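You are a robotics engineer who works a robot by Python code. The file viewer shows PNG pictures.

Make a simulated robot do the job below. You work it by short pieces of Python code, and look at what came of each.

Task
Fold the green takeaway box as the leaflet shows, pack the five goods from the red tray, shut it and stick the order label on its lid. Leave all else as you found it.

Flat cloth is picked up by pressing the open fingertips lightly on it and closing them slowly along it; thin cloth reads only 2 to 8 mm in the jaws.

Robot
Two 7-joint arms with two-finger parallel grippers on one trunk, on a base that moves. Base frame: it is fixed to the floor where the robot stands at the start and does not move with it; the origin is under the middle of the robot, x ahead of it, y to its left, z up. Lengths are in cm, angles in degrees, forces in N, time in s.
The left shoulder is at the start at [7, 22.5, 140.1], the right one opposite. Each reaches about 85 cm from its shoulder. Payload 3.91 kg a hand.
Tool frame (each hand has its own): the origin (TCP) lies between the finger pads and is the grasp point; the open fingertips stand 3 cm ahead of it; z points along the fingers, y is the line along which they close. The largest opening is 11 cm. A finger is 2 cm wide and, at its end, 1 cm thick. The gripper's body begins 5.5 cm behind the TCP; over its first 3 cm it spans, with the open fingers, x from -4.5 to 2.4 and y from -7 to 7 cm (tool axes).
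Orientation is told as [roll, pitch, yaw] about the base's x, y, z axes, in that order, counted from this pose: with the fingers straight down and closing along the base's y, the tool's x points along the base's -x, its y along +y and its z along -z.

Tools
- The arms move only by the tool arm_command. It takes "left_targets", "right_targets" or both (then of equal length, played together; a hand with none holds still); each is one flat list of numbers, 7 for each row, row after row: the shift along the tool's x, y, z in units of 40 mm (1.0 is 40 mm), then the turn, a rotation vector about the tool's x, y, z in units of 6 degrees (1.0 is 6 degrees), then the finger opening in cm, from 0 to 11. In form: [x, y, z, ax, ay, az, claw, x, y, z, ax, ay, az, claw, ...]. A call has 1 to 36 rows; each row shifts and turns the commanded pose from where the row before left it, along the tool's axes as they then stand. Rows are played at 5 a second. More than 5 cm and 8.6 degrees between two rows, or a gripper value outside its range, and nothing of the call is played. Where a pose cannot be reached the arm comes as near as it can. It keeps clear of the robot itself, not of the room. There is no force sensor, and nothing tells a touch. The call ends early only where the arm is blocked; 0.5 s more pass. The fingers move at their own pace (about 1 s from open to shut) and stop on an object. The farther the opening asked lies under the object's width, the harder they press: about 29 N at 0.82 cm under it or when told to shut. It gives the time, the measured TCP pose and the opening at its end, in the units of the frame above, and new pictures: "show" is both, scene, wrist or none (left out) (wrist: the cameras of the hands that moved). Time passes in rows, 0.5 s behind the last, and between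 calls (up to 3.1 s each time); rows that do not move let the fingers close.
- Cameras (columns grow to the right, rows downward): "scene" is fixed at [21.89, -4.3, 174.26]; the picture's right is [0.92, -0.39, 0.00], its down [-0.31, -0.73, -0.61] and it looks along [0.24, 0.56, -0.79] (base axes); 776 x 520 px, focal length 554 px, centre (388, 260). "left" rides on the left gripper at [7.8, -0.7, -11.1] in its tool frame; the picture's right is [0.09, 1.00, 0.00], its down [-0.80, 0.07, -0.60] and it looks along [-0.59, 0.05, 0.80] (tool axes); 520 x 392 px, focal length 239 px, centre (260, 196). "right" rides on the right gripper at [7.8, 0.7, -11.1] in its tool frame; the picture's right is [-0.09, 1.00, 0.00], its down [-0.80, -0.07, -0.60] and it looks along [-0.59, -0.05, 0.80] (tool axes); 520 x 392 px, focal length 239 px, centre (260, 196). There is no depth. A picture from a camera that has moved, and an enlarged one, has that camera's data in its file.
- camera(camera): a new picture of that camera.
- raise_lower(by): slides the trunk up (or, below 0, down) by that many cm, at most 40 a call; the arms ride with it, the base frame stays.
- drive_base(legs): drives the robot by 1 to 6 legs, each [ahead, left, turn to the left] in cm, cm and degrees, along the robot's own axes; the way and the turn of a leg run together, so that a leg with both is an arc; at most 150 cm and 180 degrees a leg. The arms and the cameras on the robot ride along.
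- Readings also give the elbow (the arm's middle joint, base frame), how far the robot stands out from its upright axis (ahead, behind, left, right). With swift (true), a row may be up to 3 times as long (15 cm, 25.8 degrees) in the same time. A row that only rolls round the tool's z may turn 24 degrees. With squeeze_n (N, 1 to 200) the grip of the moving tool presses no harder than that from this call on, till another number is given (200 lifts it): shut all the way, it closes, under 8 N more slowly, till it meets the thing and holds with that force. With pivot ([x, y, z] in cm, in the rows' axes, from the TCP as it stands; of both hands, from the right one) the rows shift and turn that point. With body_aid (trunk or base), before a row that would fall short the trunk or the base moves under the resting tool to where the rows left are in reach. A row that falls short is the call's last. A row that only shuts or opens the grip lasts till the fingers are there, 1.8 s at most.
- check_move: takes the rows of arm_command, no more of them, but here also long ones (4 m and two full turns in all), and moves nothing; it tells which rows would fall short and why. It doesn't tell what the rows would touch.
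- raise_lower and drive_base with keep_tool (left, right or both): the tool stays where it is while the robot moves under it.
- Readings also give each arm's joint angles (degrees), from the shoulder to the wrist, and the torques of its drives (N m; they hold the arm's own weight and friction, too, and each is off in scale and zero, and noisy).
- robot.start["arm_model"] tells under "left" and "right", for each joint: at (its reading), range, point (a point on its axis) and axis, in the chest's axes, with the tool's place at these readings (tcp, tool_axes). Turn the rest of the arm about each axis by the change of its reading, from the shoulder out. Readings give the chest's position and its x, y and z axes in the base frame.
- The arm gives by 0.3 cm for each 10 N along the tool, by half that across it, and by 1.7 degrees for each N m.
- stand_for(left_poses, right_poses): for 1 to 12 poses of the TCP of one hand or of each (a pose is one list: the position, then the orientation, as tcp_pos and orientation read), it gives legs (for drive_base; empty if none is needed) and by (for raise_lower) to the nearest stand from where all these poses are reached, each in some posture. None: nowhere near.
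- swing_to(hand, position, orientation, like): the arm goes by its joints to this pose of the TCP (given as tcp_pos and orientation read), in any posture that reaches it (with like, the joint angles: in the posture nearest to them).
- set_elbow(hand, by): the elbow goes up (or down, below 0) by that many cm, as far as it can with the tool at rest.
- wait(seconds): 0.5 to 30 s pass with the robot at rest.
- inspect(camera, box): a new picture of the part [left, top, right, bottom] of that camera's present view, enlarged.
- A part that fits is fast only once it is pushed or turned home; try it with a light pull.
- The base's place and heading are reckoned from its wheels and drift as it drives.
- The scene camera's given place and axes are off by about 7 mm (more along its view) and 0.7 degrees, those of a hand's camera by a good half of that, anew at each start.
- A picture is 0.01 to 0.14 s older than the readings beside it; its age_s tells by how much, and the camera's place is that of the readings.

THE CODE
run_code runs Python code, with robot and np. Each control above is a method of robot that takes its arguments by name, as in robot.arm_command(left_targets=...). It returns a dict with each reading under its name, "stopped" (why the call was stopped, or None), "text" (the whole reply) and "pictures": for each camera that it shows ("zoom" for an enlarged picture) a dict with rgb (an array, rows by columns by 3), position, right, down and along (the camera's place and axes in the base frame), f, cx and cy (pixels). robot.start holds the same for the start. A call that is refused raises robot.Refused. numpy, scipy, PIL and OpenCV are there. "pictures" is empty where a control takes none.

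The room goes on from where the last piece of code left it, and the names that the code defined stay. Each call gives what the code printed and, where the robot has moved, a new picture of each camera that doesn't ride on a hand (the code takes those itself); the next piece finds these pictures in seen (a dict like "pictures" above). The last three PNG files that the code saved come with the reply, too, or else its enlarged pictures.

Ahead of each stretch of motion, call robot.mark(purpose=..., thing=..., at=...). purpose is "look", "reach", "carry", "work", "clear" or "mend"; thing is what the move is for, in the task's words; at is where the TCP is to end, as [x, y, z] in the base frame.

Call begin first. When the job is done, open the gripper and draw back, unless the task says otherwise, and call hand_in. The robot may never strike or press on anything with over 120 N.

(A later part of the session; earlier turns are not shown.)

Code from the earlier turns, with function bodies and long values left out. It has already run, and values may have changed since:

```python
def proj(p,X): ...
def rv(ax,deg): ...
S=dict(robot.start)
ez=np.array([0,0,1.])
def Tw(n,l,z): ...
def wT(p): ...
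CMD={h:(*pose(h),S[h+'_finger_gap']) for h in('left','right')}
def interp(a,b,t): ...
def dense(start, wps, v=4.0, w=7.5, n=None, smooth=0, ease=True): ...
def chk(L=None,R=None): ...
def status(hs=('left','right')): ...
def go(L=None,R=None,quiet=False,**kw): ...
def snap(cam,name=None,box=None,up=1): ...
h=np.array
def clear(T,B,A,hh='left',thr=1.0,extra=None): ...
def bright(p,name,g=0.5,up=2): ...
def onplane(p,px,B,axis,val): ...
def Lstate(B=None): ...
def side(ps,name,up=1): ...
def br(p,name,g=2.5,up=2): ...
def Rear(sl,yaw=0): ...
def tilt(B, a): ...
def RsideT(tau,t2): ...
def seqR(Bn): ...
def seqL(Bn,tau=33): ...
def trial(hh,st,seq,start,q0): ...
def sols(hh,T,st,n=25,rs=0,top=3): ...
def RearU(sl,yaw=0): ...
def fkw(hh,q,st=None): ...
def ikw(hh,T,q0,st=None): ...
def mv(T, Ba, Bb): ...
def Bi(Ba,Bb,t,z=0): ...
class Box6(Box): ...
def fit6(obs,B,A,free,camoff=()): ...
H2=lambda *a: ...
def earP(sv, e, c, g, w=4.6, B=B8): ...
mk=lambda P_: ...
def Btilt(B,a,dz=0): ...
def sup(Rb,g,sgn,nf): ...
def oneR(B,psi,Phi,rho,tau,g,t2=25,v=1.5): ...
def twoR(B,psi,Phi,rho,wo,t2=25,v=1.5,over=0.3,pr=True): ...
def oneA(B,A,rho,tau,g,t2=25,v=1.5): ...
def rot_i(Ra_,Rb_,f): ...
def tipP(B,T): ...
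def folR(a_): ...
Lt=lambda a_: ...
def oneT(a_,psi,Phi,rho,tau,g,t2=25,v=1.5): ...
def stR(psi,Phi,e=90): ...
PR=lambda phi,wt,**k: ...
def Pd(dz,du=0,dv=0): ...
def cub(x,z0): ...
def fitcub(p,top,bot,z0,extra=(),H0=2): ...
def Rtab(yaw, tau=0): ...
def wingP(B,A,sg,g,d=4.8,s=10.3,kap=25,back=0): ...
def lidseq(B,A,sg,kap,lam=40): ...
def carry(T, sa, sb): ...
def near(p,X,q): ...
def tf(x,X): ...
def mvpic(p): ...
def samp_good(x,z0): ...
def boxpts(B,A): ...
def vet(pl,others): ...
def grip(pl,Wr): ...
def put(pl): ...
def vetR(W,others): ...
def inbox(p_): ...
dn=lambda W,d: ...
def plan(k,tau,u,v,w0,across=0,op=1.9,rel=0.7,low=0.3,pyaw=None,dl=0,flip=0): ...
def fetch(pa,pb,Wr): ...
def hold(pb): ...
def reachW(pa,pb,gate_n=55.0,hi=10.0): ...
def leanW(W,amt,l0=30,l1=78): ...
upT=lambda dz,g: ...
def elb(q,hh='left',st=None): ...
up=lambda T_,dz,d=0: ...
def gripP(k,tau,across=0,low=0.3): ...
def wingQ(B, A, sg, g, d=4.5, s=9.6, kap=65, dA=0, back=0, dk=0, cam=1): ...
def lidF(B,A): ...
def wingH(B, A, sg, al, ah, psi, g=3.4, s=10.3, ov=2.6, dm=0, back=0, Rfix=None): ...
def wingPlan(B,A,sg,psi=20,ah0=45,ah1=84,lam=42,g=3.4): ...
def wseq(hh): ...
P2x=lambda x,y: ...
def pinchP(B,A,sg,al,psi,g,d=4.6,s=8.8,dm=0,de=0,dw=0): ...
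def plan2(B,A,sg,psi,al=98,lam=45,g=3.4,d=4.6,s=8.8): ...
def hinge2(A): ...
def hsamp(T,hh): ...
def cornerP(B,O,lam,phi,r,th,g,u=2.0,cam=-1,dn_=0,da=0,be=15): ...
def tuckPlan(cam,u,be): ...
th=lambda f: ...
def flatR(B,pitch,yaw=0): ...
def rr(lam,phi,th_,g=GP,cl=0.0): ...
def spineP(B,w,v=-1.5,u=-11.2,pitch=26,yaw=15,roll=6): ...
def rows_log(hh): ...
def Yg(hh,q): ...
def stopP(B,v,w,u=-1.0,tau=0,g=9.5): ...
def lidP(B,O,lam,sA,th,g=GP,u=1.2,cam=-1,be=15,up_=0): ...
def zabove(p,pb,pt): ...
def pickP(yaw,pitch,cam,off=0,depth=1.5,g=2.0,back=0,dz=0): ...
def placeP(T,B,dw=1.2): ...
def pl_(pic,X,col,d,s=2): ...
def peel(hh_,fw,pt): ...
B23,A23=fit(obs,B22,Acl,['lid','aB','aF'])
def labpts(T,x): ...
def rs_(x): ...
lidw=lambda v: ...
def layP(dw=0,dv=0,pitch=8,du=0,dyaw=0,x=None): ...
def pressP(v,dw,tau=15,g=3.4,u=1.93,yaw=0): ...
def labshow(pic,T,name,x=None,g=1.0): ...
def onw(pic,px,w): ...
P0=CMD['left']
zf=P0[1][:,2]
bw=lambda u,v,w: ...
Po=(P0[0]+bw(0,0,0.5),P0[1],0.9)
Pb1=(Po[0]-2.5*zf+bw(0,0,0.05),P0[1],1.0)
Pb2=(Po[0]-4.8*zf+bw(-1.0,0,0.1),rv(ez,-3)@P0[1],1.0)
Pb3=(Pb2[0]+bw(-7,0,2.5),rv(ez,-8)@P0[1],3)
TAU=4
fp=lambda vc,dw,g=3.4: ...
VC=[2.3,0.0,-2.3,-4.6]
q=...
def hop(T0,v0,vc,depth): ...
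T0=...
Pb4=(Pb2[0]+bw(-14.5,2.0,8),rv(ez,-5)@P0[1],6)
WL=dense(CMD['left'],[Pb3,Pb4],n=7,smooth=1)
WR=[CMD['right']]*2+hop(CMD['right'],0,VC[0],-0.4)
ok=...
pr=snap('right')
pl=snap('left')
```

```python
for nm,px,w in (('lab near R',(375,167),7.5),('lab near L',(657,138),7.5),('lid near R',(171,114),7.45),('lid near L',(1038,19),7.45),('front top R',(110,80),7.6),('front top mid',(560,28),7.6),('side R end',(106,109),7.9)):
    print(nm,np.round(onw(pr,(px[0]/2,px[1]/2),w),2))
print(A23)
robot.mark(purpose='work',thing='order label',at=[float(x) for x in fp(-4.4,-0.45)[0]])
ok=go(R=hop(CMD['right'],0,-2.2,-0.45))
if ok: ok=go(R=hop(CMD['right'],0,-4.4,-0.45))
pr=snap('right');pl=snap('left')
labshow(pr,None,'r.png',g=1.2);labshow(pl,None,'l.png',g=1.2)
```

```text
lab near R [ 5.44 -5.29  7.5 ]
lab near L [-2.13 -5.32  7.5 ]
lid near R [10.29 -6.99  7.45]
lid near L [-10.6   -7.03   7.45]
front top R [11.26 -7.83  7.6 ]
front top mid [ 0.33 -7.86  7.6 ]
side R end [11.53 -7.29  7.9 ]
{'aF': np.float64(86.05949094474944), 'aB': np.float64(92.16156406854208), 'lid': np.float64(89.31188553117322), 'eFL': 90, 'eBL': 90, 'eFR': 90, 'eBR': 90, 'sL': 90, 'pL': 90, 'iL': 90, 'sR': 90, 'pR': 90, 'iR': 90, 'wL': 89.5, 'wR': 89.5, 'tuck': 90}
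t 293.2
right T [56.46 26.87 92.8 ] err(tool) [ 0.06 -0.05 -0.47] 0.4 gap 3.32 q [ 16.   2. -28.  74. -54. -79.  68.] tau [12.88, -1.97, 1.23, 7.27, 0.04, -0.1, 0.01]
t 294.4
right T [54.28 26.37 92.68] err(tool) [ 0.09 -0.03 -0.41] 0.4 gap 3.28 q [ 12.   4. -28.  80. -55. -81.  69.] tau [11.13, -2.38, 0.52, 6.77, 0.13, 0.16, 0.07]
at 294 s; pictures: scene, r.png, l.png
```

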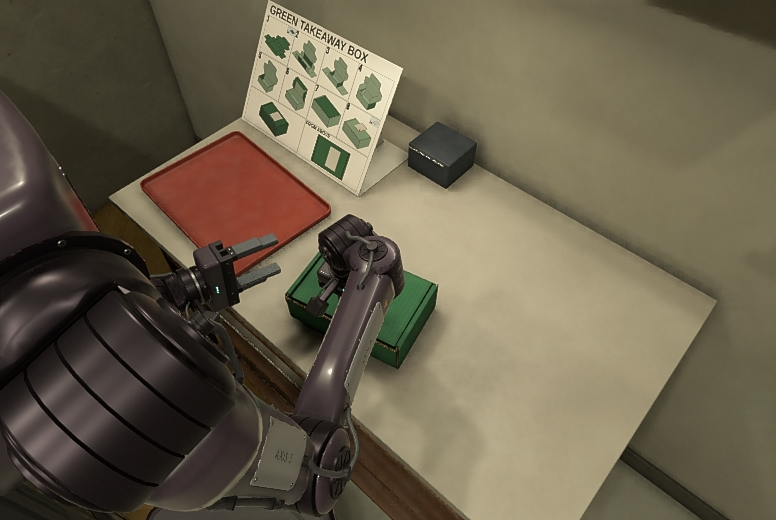

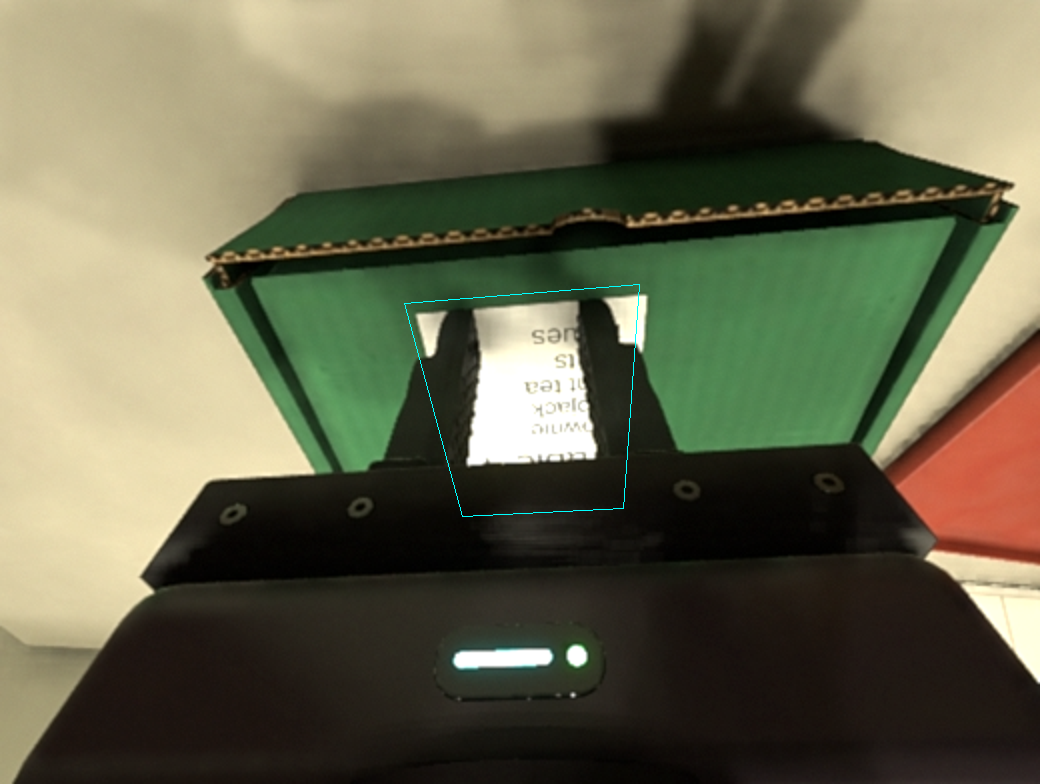

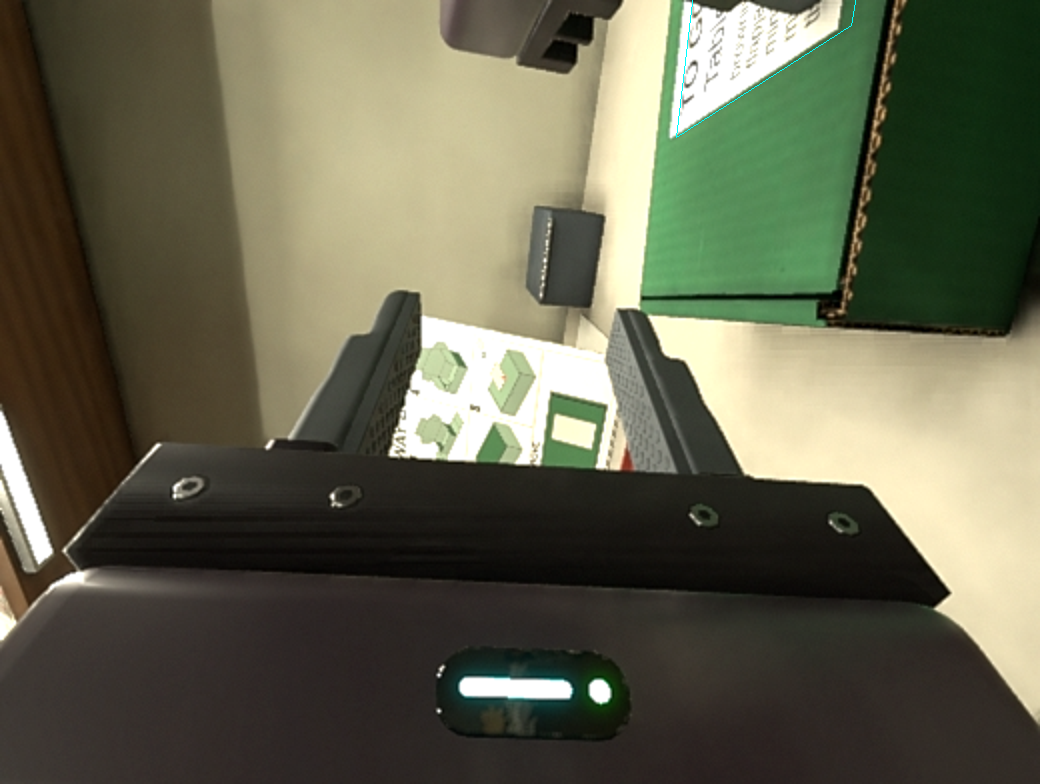

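```python
R0=CMD['right']
Ru=(R0[0]+bw(0,0,5),R0[1],4.0)
Re=(Tw(52,0,108),rv(ez,-8)@R0[1]@rv([0,1,0],-10),7.0)
q=np.array(S['right_joint angles'],float)
for T in (Ru,Re):
    q,e,a=ikw('right',T,q);print(np.round(wT(T[0]),1),np.round(q),round(e,2),elb(q,'right'))
WR=dense(R0,[(R0[0]+bw(0,0,2),R0[1],3.4),Ru,Re],v=4.0,smooth=1)
if chk(R=WR):
    robot.mark(purpose='clear',thing='green takeaway box',at=[float(x) for x in Re[0]])
    go(R=WR)
z1=snap('scene','z1.png',box=[270,225,460,385])
z2=snap('scene',box=[305,240,425,360]);labshow(z2,None,'z2.png')
z3=snap('left','z3.png',box=[310,0,520,180])
```

```text
[54.4 26.4 97.3] [  5.  -4. -19.  90. -43. -93.  50.] 0.0 [ 23.  10. 114.]
[ 52.   0. 108.] [  -9.  -10.   18.  124.   -4. -100.  -22.] 0.0 [ 16.  12. 114.]
check 10 rows: right hand would fall short: row 7, 8, 9, 10 (row 7: the arm would meet the robot's body; short by 3.6 cm and 2.0 degrees; another posture of the arm reaches the last pose; with body_aid the robot looks for a place from which the rows are in reach)
at 294 s; pictures: scene, z1.png, z2.png, z3.png
```

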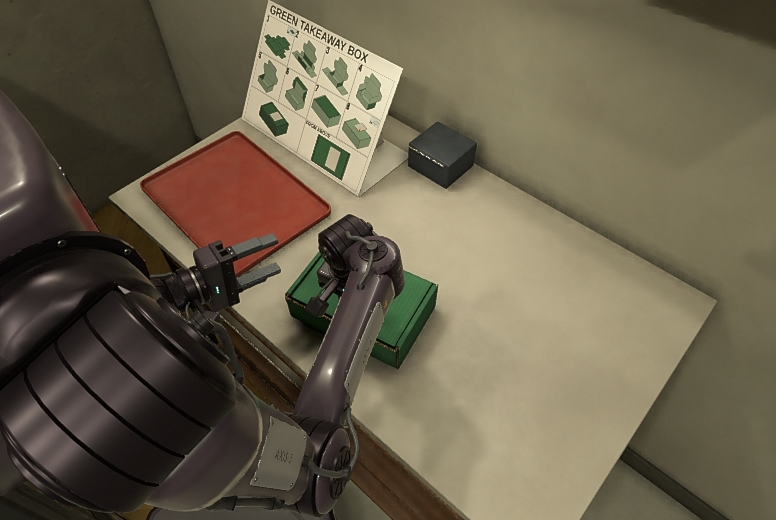

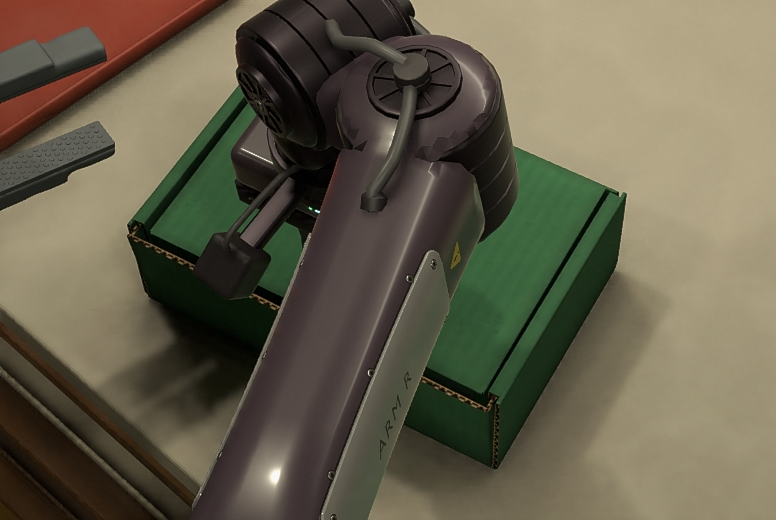

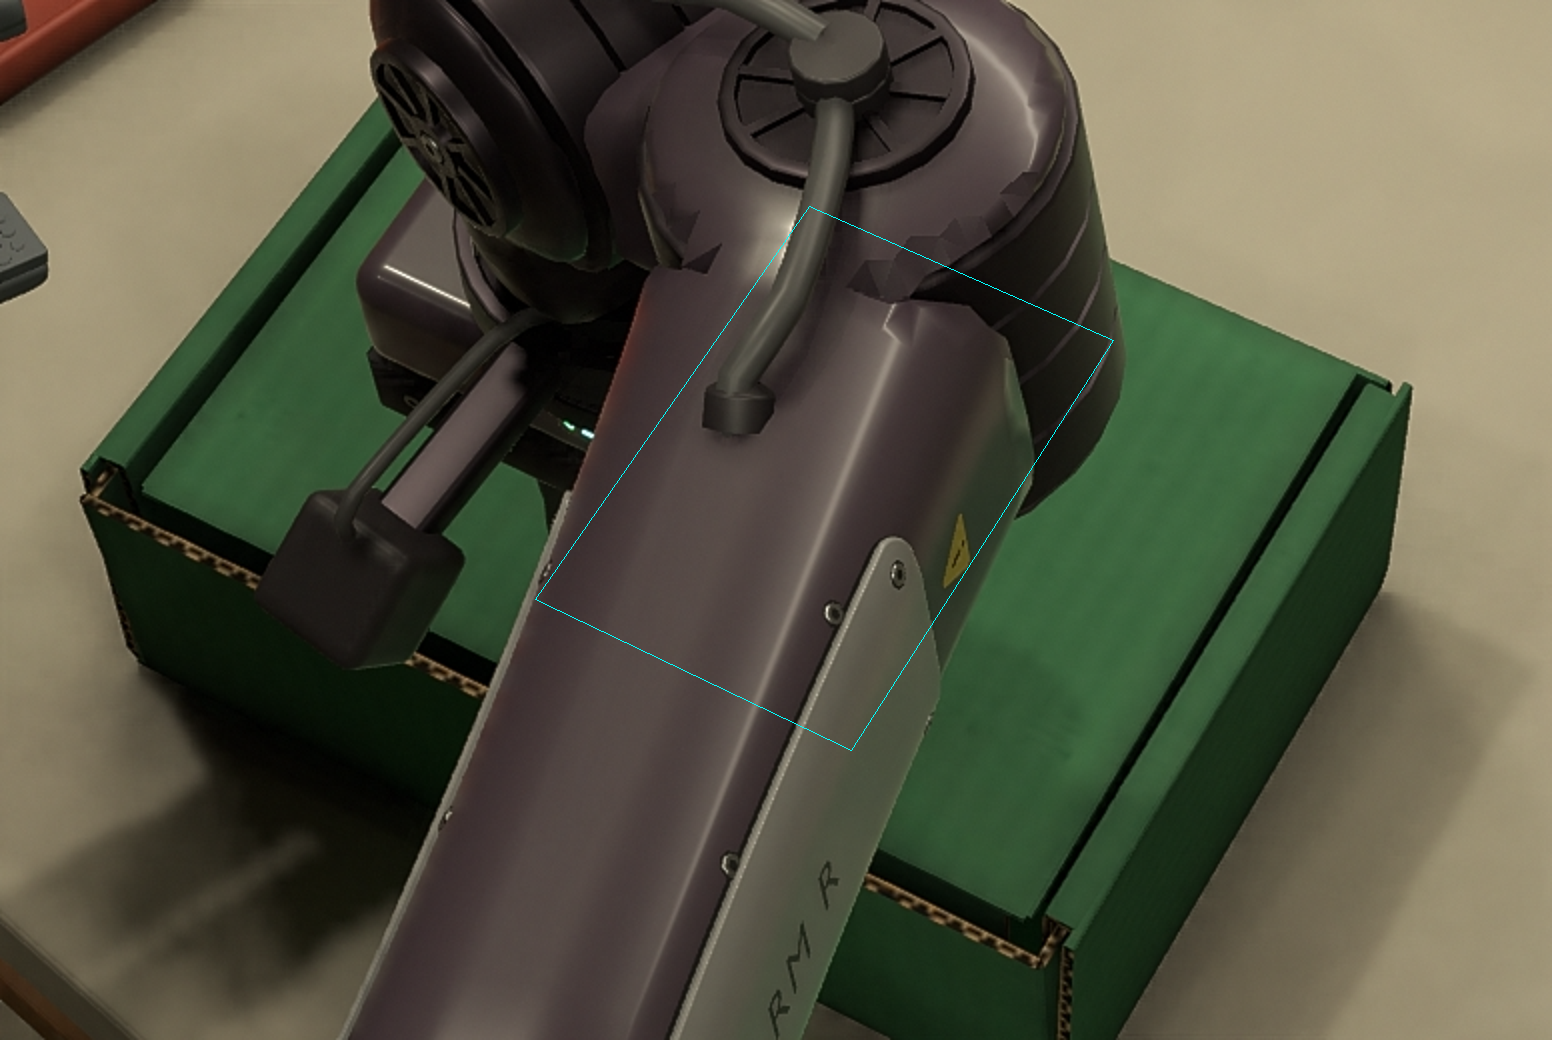

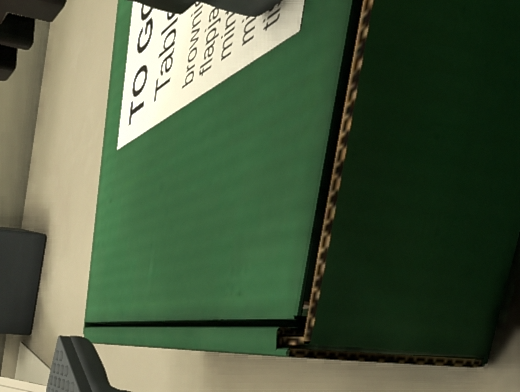

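```python
done=False
for (n_,l_,z_,yw,pt) in ((60,-4,103,-15,-15),(63,-4,102,-15,-15),(62,-2,100,-10,-20),(66,-2,101,-10,-15)):
    Re=(Tw(n_,l_,z_),rv(ez,yw)@R0[1]@rv([0,1,0],pt),7.0)
    WR=dense(R0,[(R0[0]+bw(0,0,2),R0[1],3.4),(R0[0]+bw(1,0.5,5),R0[1],4.0),Re],v=4.0,smooth=1)
    if chk(R=WR):
        print(min(min(clear(T,B23,A23,'right',9).values(),default=9) for T in WR[1:]))
        robot.mark(purpose='clear',thing='green takeaway box',at=[float(x) for x in Re[0]])
        done=go(R=WR);break
z1=snap('scene','z1.png',box=[270,225,460,385])
z2=snap('scene',box=[305,240,425,360]);labshow(z2,None,'z2.png')
z3=snap('left','z3.png',box=[310,0,520,180])
```

```text
check 10 rows: every row is in reach
4.3
t 297.3
Traceback (most recent call last):
  File "code25", line 52, in go
    if not quiet: print('t',S['clock']);status(a)
                                        ~~~~~~^^^
  File "code25", line 38, in status
    p,R=pose(h);print(h,'T',wT(p),'err(tool)',R.T@(p-CMD[h][0]),round(ang(R,CMD[h][1]),1),'gap',S[h+'_finger_gap'],'q',np.round(S[h+'_joint angles']),'tau',S[h+'_joint torques'])
        ~~~~^^^
  File "code14", line 7, in pose
    def pose(h): return np.array(S[h+'_tcp_pos'],float),ori2R(S[h+'_orientation'])
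                                                        ~~~~~^^^^^^^^^^^^^^^^^^^^^
  File "code13", line 39, in ori2R
    def ori2R(o): return Rot.from_euler('xyz',o,degrees=True).as_matrix()@R0
                         ~~~~~~~~~~~~~~~~~~~~~~~~~~~~~~~~~~~~~~~~~~~~~~~~^~~
ValueError: setting an array element with a sequence. The requested array has an inhomogeneous shape after 1 dimensions. The detected shape was (3,) + inhomogeneous part.
at 297 s; pictures: scene
```

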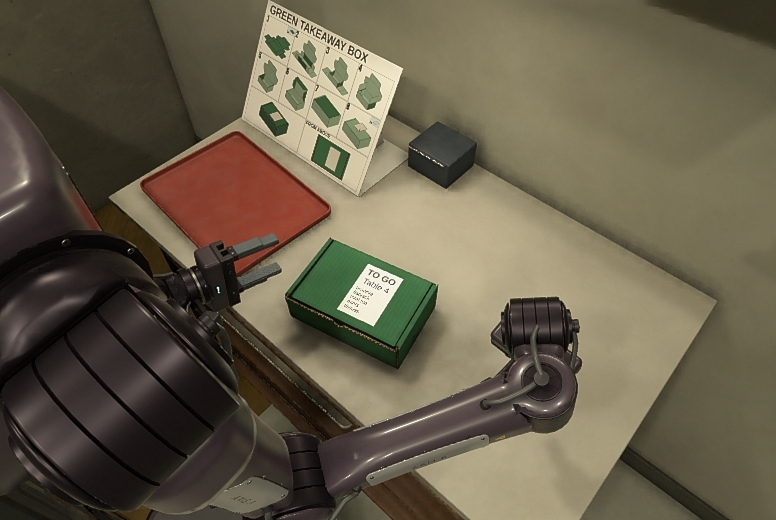

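```python
R0=np.diag([-1.,1,-1]);status()
z1=snap('scene','z1.png',box=[275,228,450,378],up=2)
z2=snap('scene','z2.png',box=[235,0,415,200],up=2)
z3=snap('left','z3.png',box=[310,0,520,180],up=2)
# label corners against the lid
im=np.asarray(z1['rgb']).astype(float);m=((im[...,0]>140)&(im[...,2]>110)).astype(np.uint8)
import cv2
c_=proj(z1,B23.p([1.93,0,7.6])) 
n_,lab_=cv2.connectedComponents(cv2.morphologyEx(m,cv2.MORPH_CLOSE,np.ones((9,9),np.uint8)))
c_=np.ravel(c_);mm=(lab_==lab_[int(c_[1]),int(c_[0])]).astype(np.uint8)
ct=max(cv2.findContours(mm,cv2.RETR_EXTERNAL,cv2.CHAIN_APPROX_NONE)[0],key=len);ap=cv2.approxPolyDP(ct,6,True)[:,0]
for p in ap:
    x=onw(z1,p+0.5,7.6);x=onw(z1,p+0.5,lidw(x[1]));print(p,np.round(x,2))
```

```text
left T [ 46.68  40.79 100.57] err(tool) [0.28 0.17 0.32] 0.4 gap 6.03 q [-25.  33. -50. 104.  46.  12. 111.] tau [-0.34, 2.38, 1.62, 5.59, 0.51, 0.59, -0.02]
right T [ 59.56  -4.38 102.88] err(tool) [ 0.44 -0.39 -0.03] 0.3 gap 7.34 q [  7.   0.  31.  98. -69. -84.  40.] tau [14.6, 2.46, -0.4, 12.31, 0.41, 0.34, 0.04]
[408 124] [-1.93  5.64  7.78]
[300 280] [-1.89 -5.75  7.49]
[426 340] [ 5.68 -5.74  7.49]
[529 177] [5.62 5.66 7.78]
at 297 s; pictures: z1.png, z2.png, z3.png
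```

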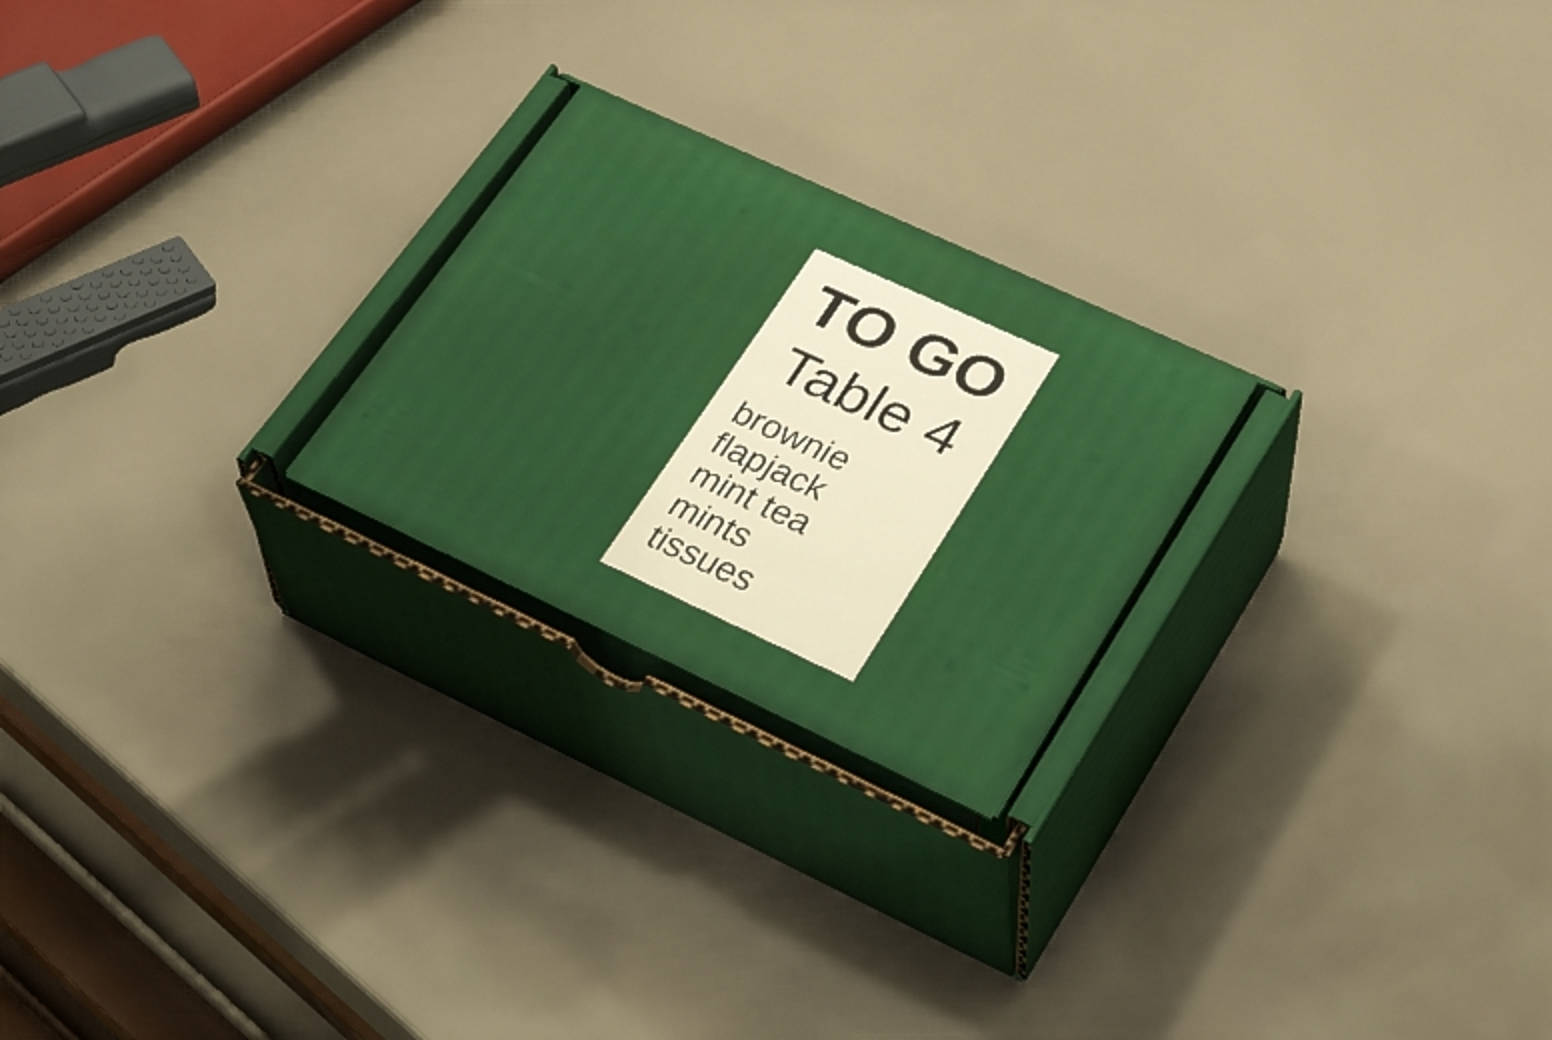

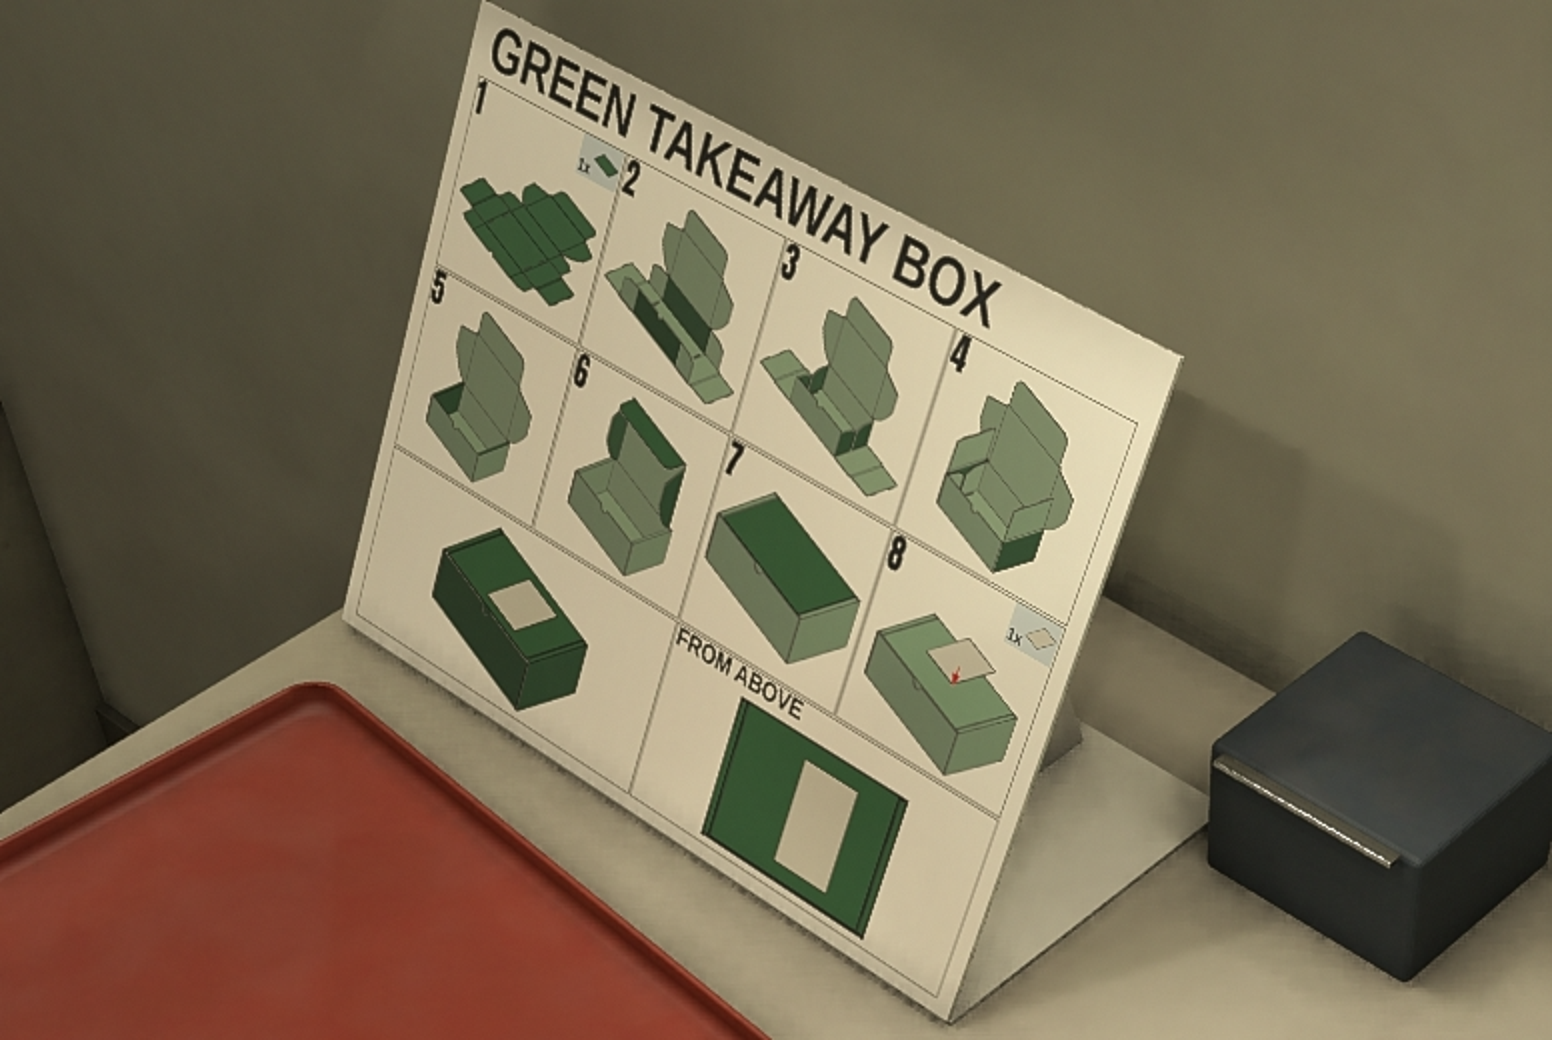

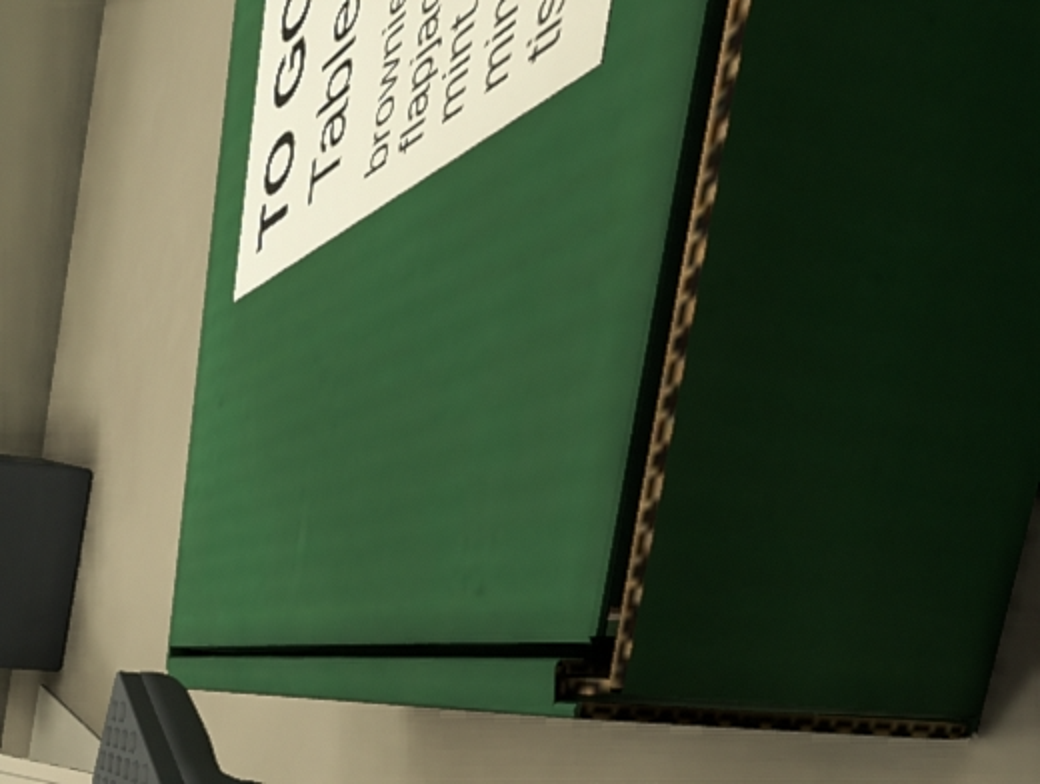

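Request:
hand_in()

```text
Handed in.
```

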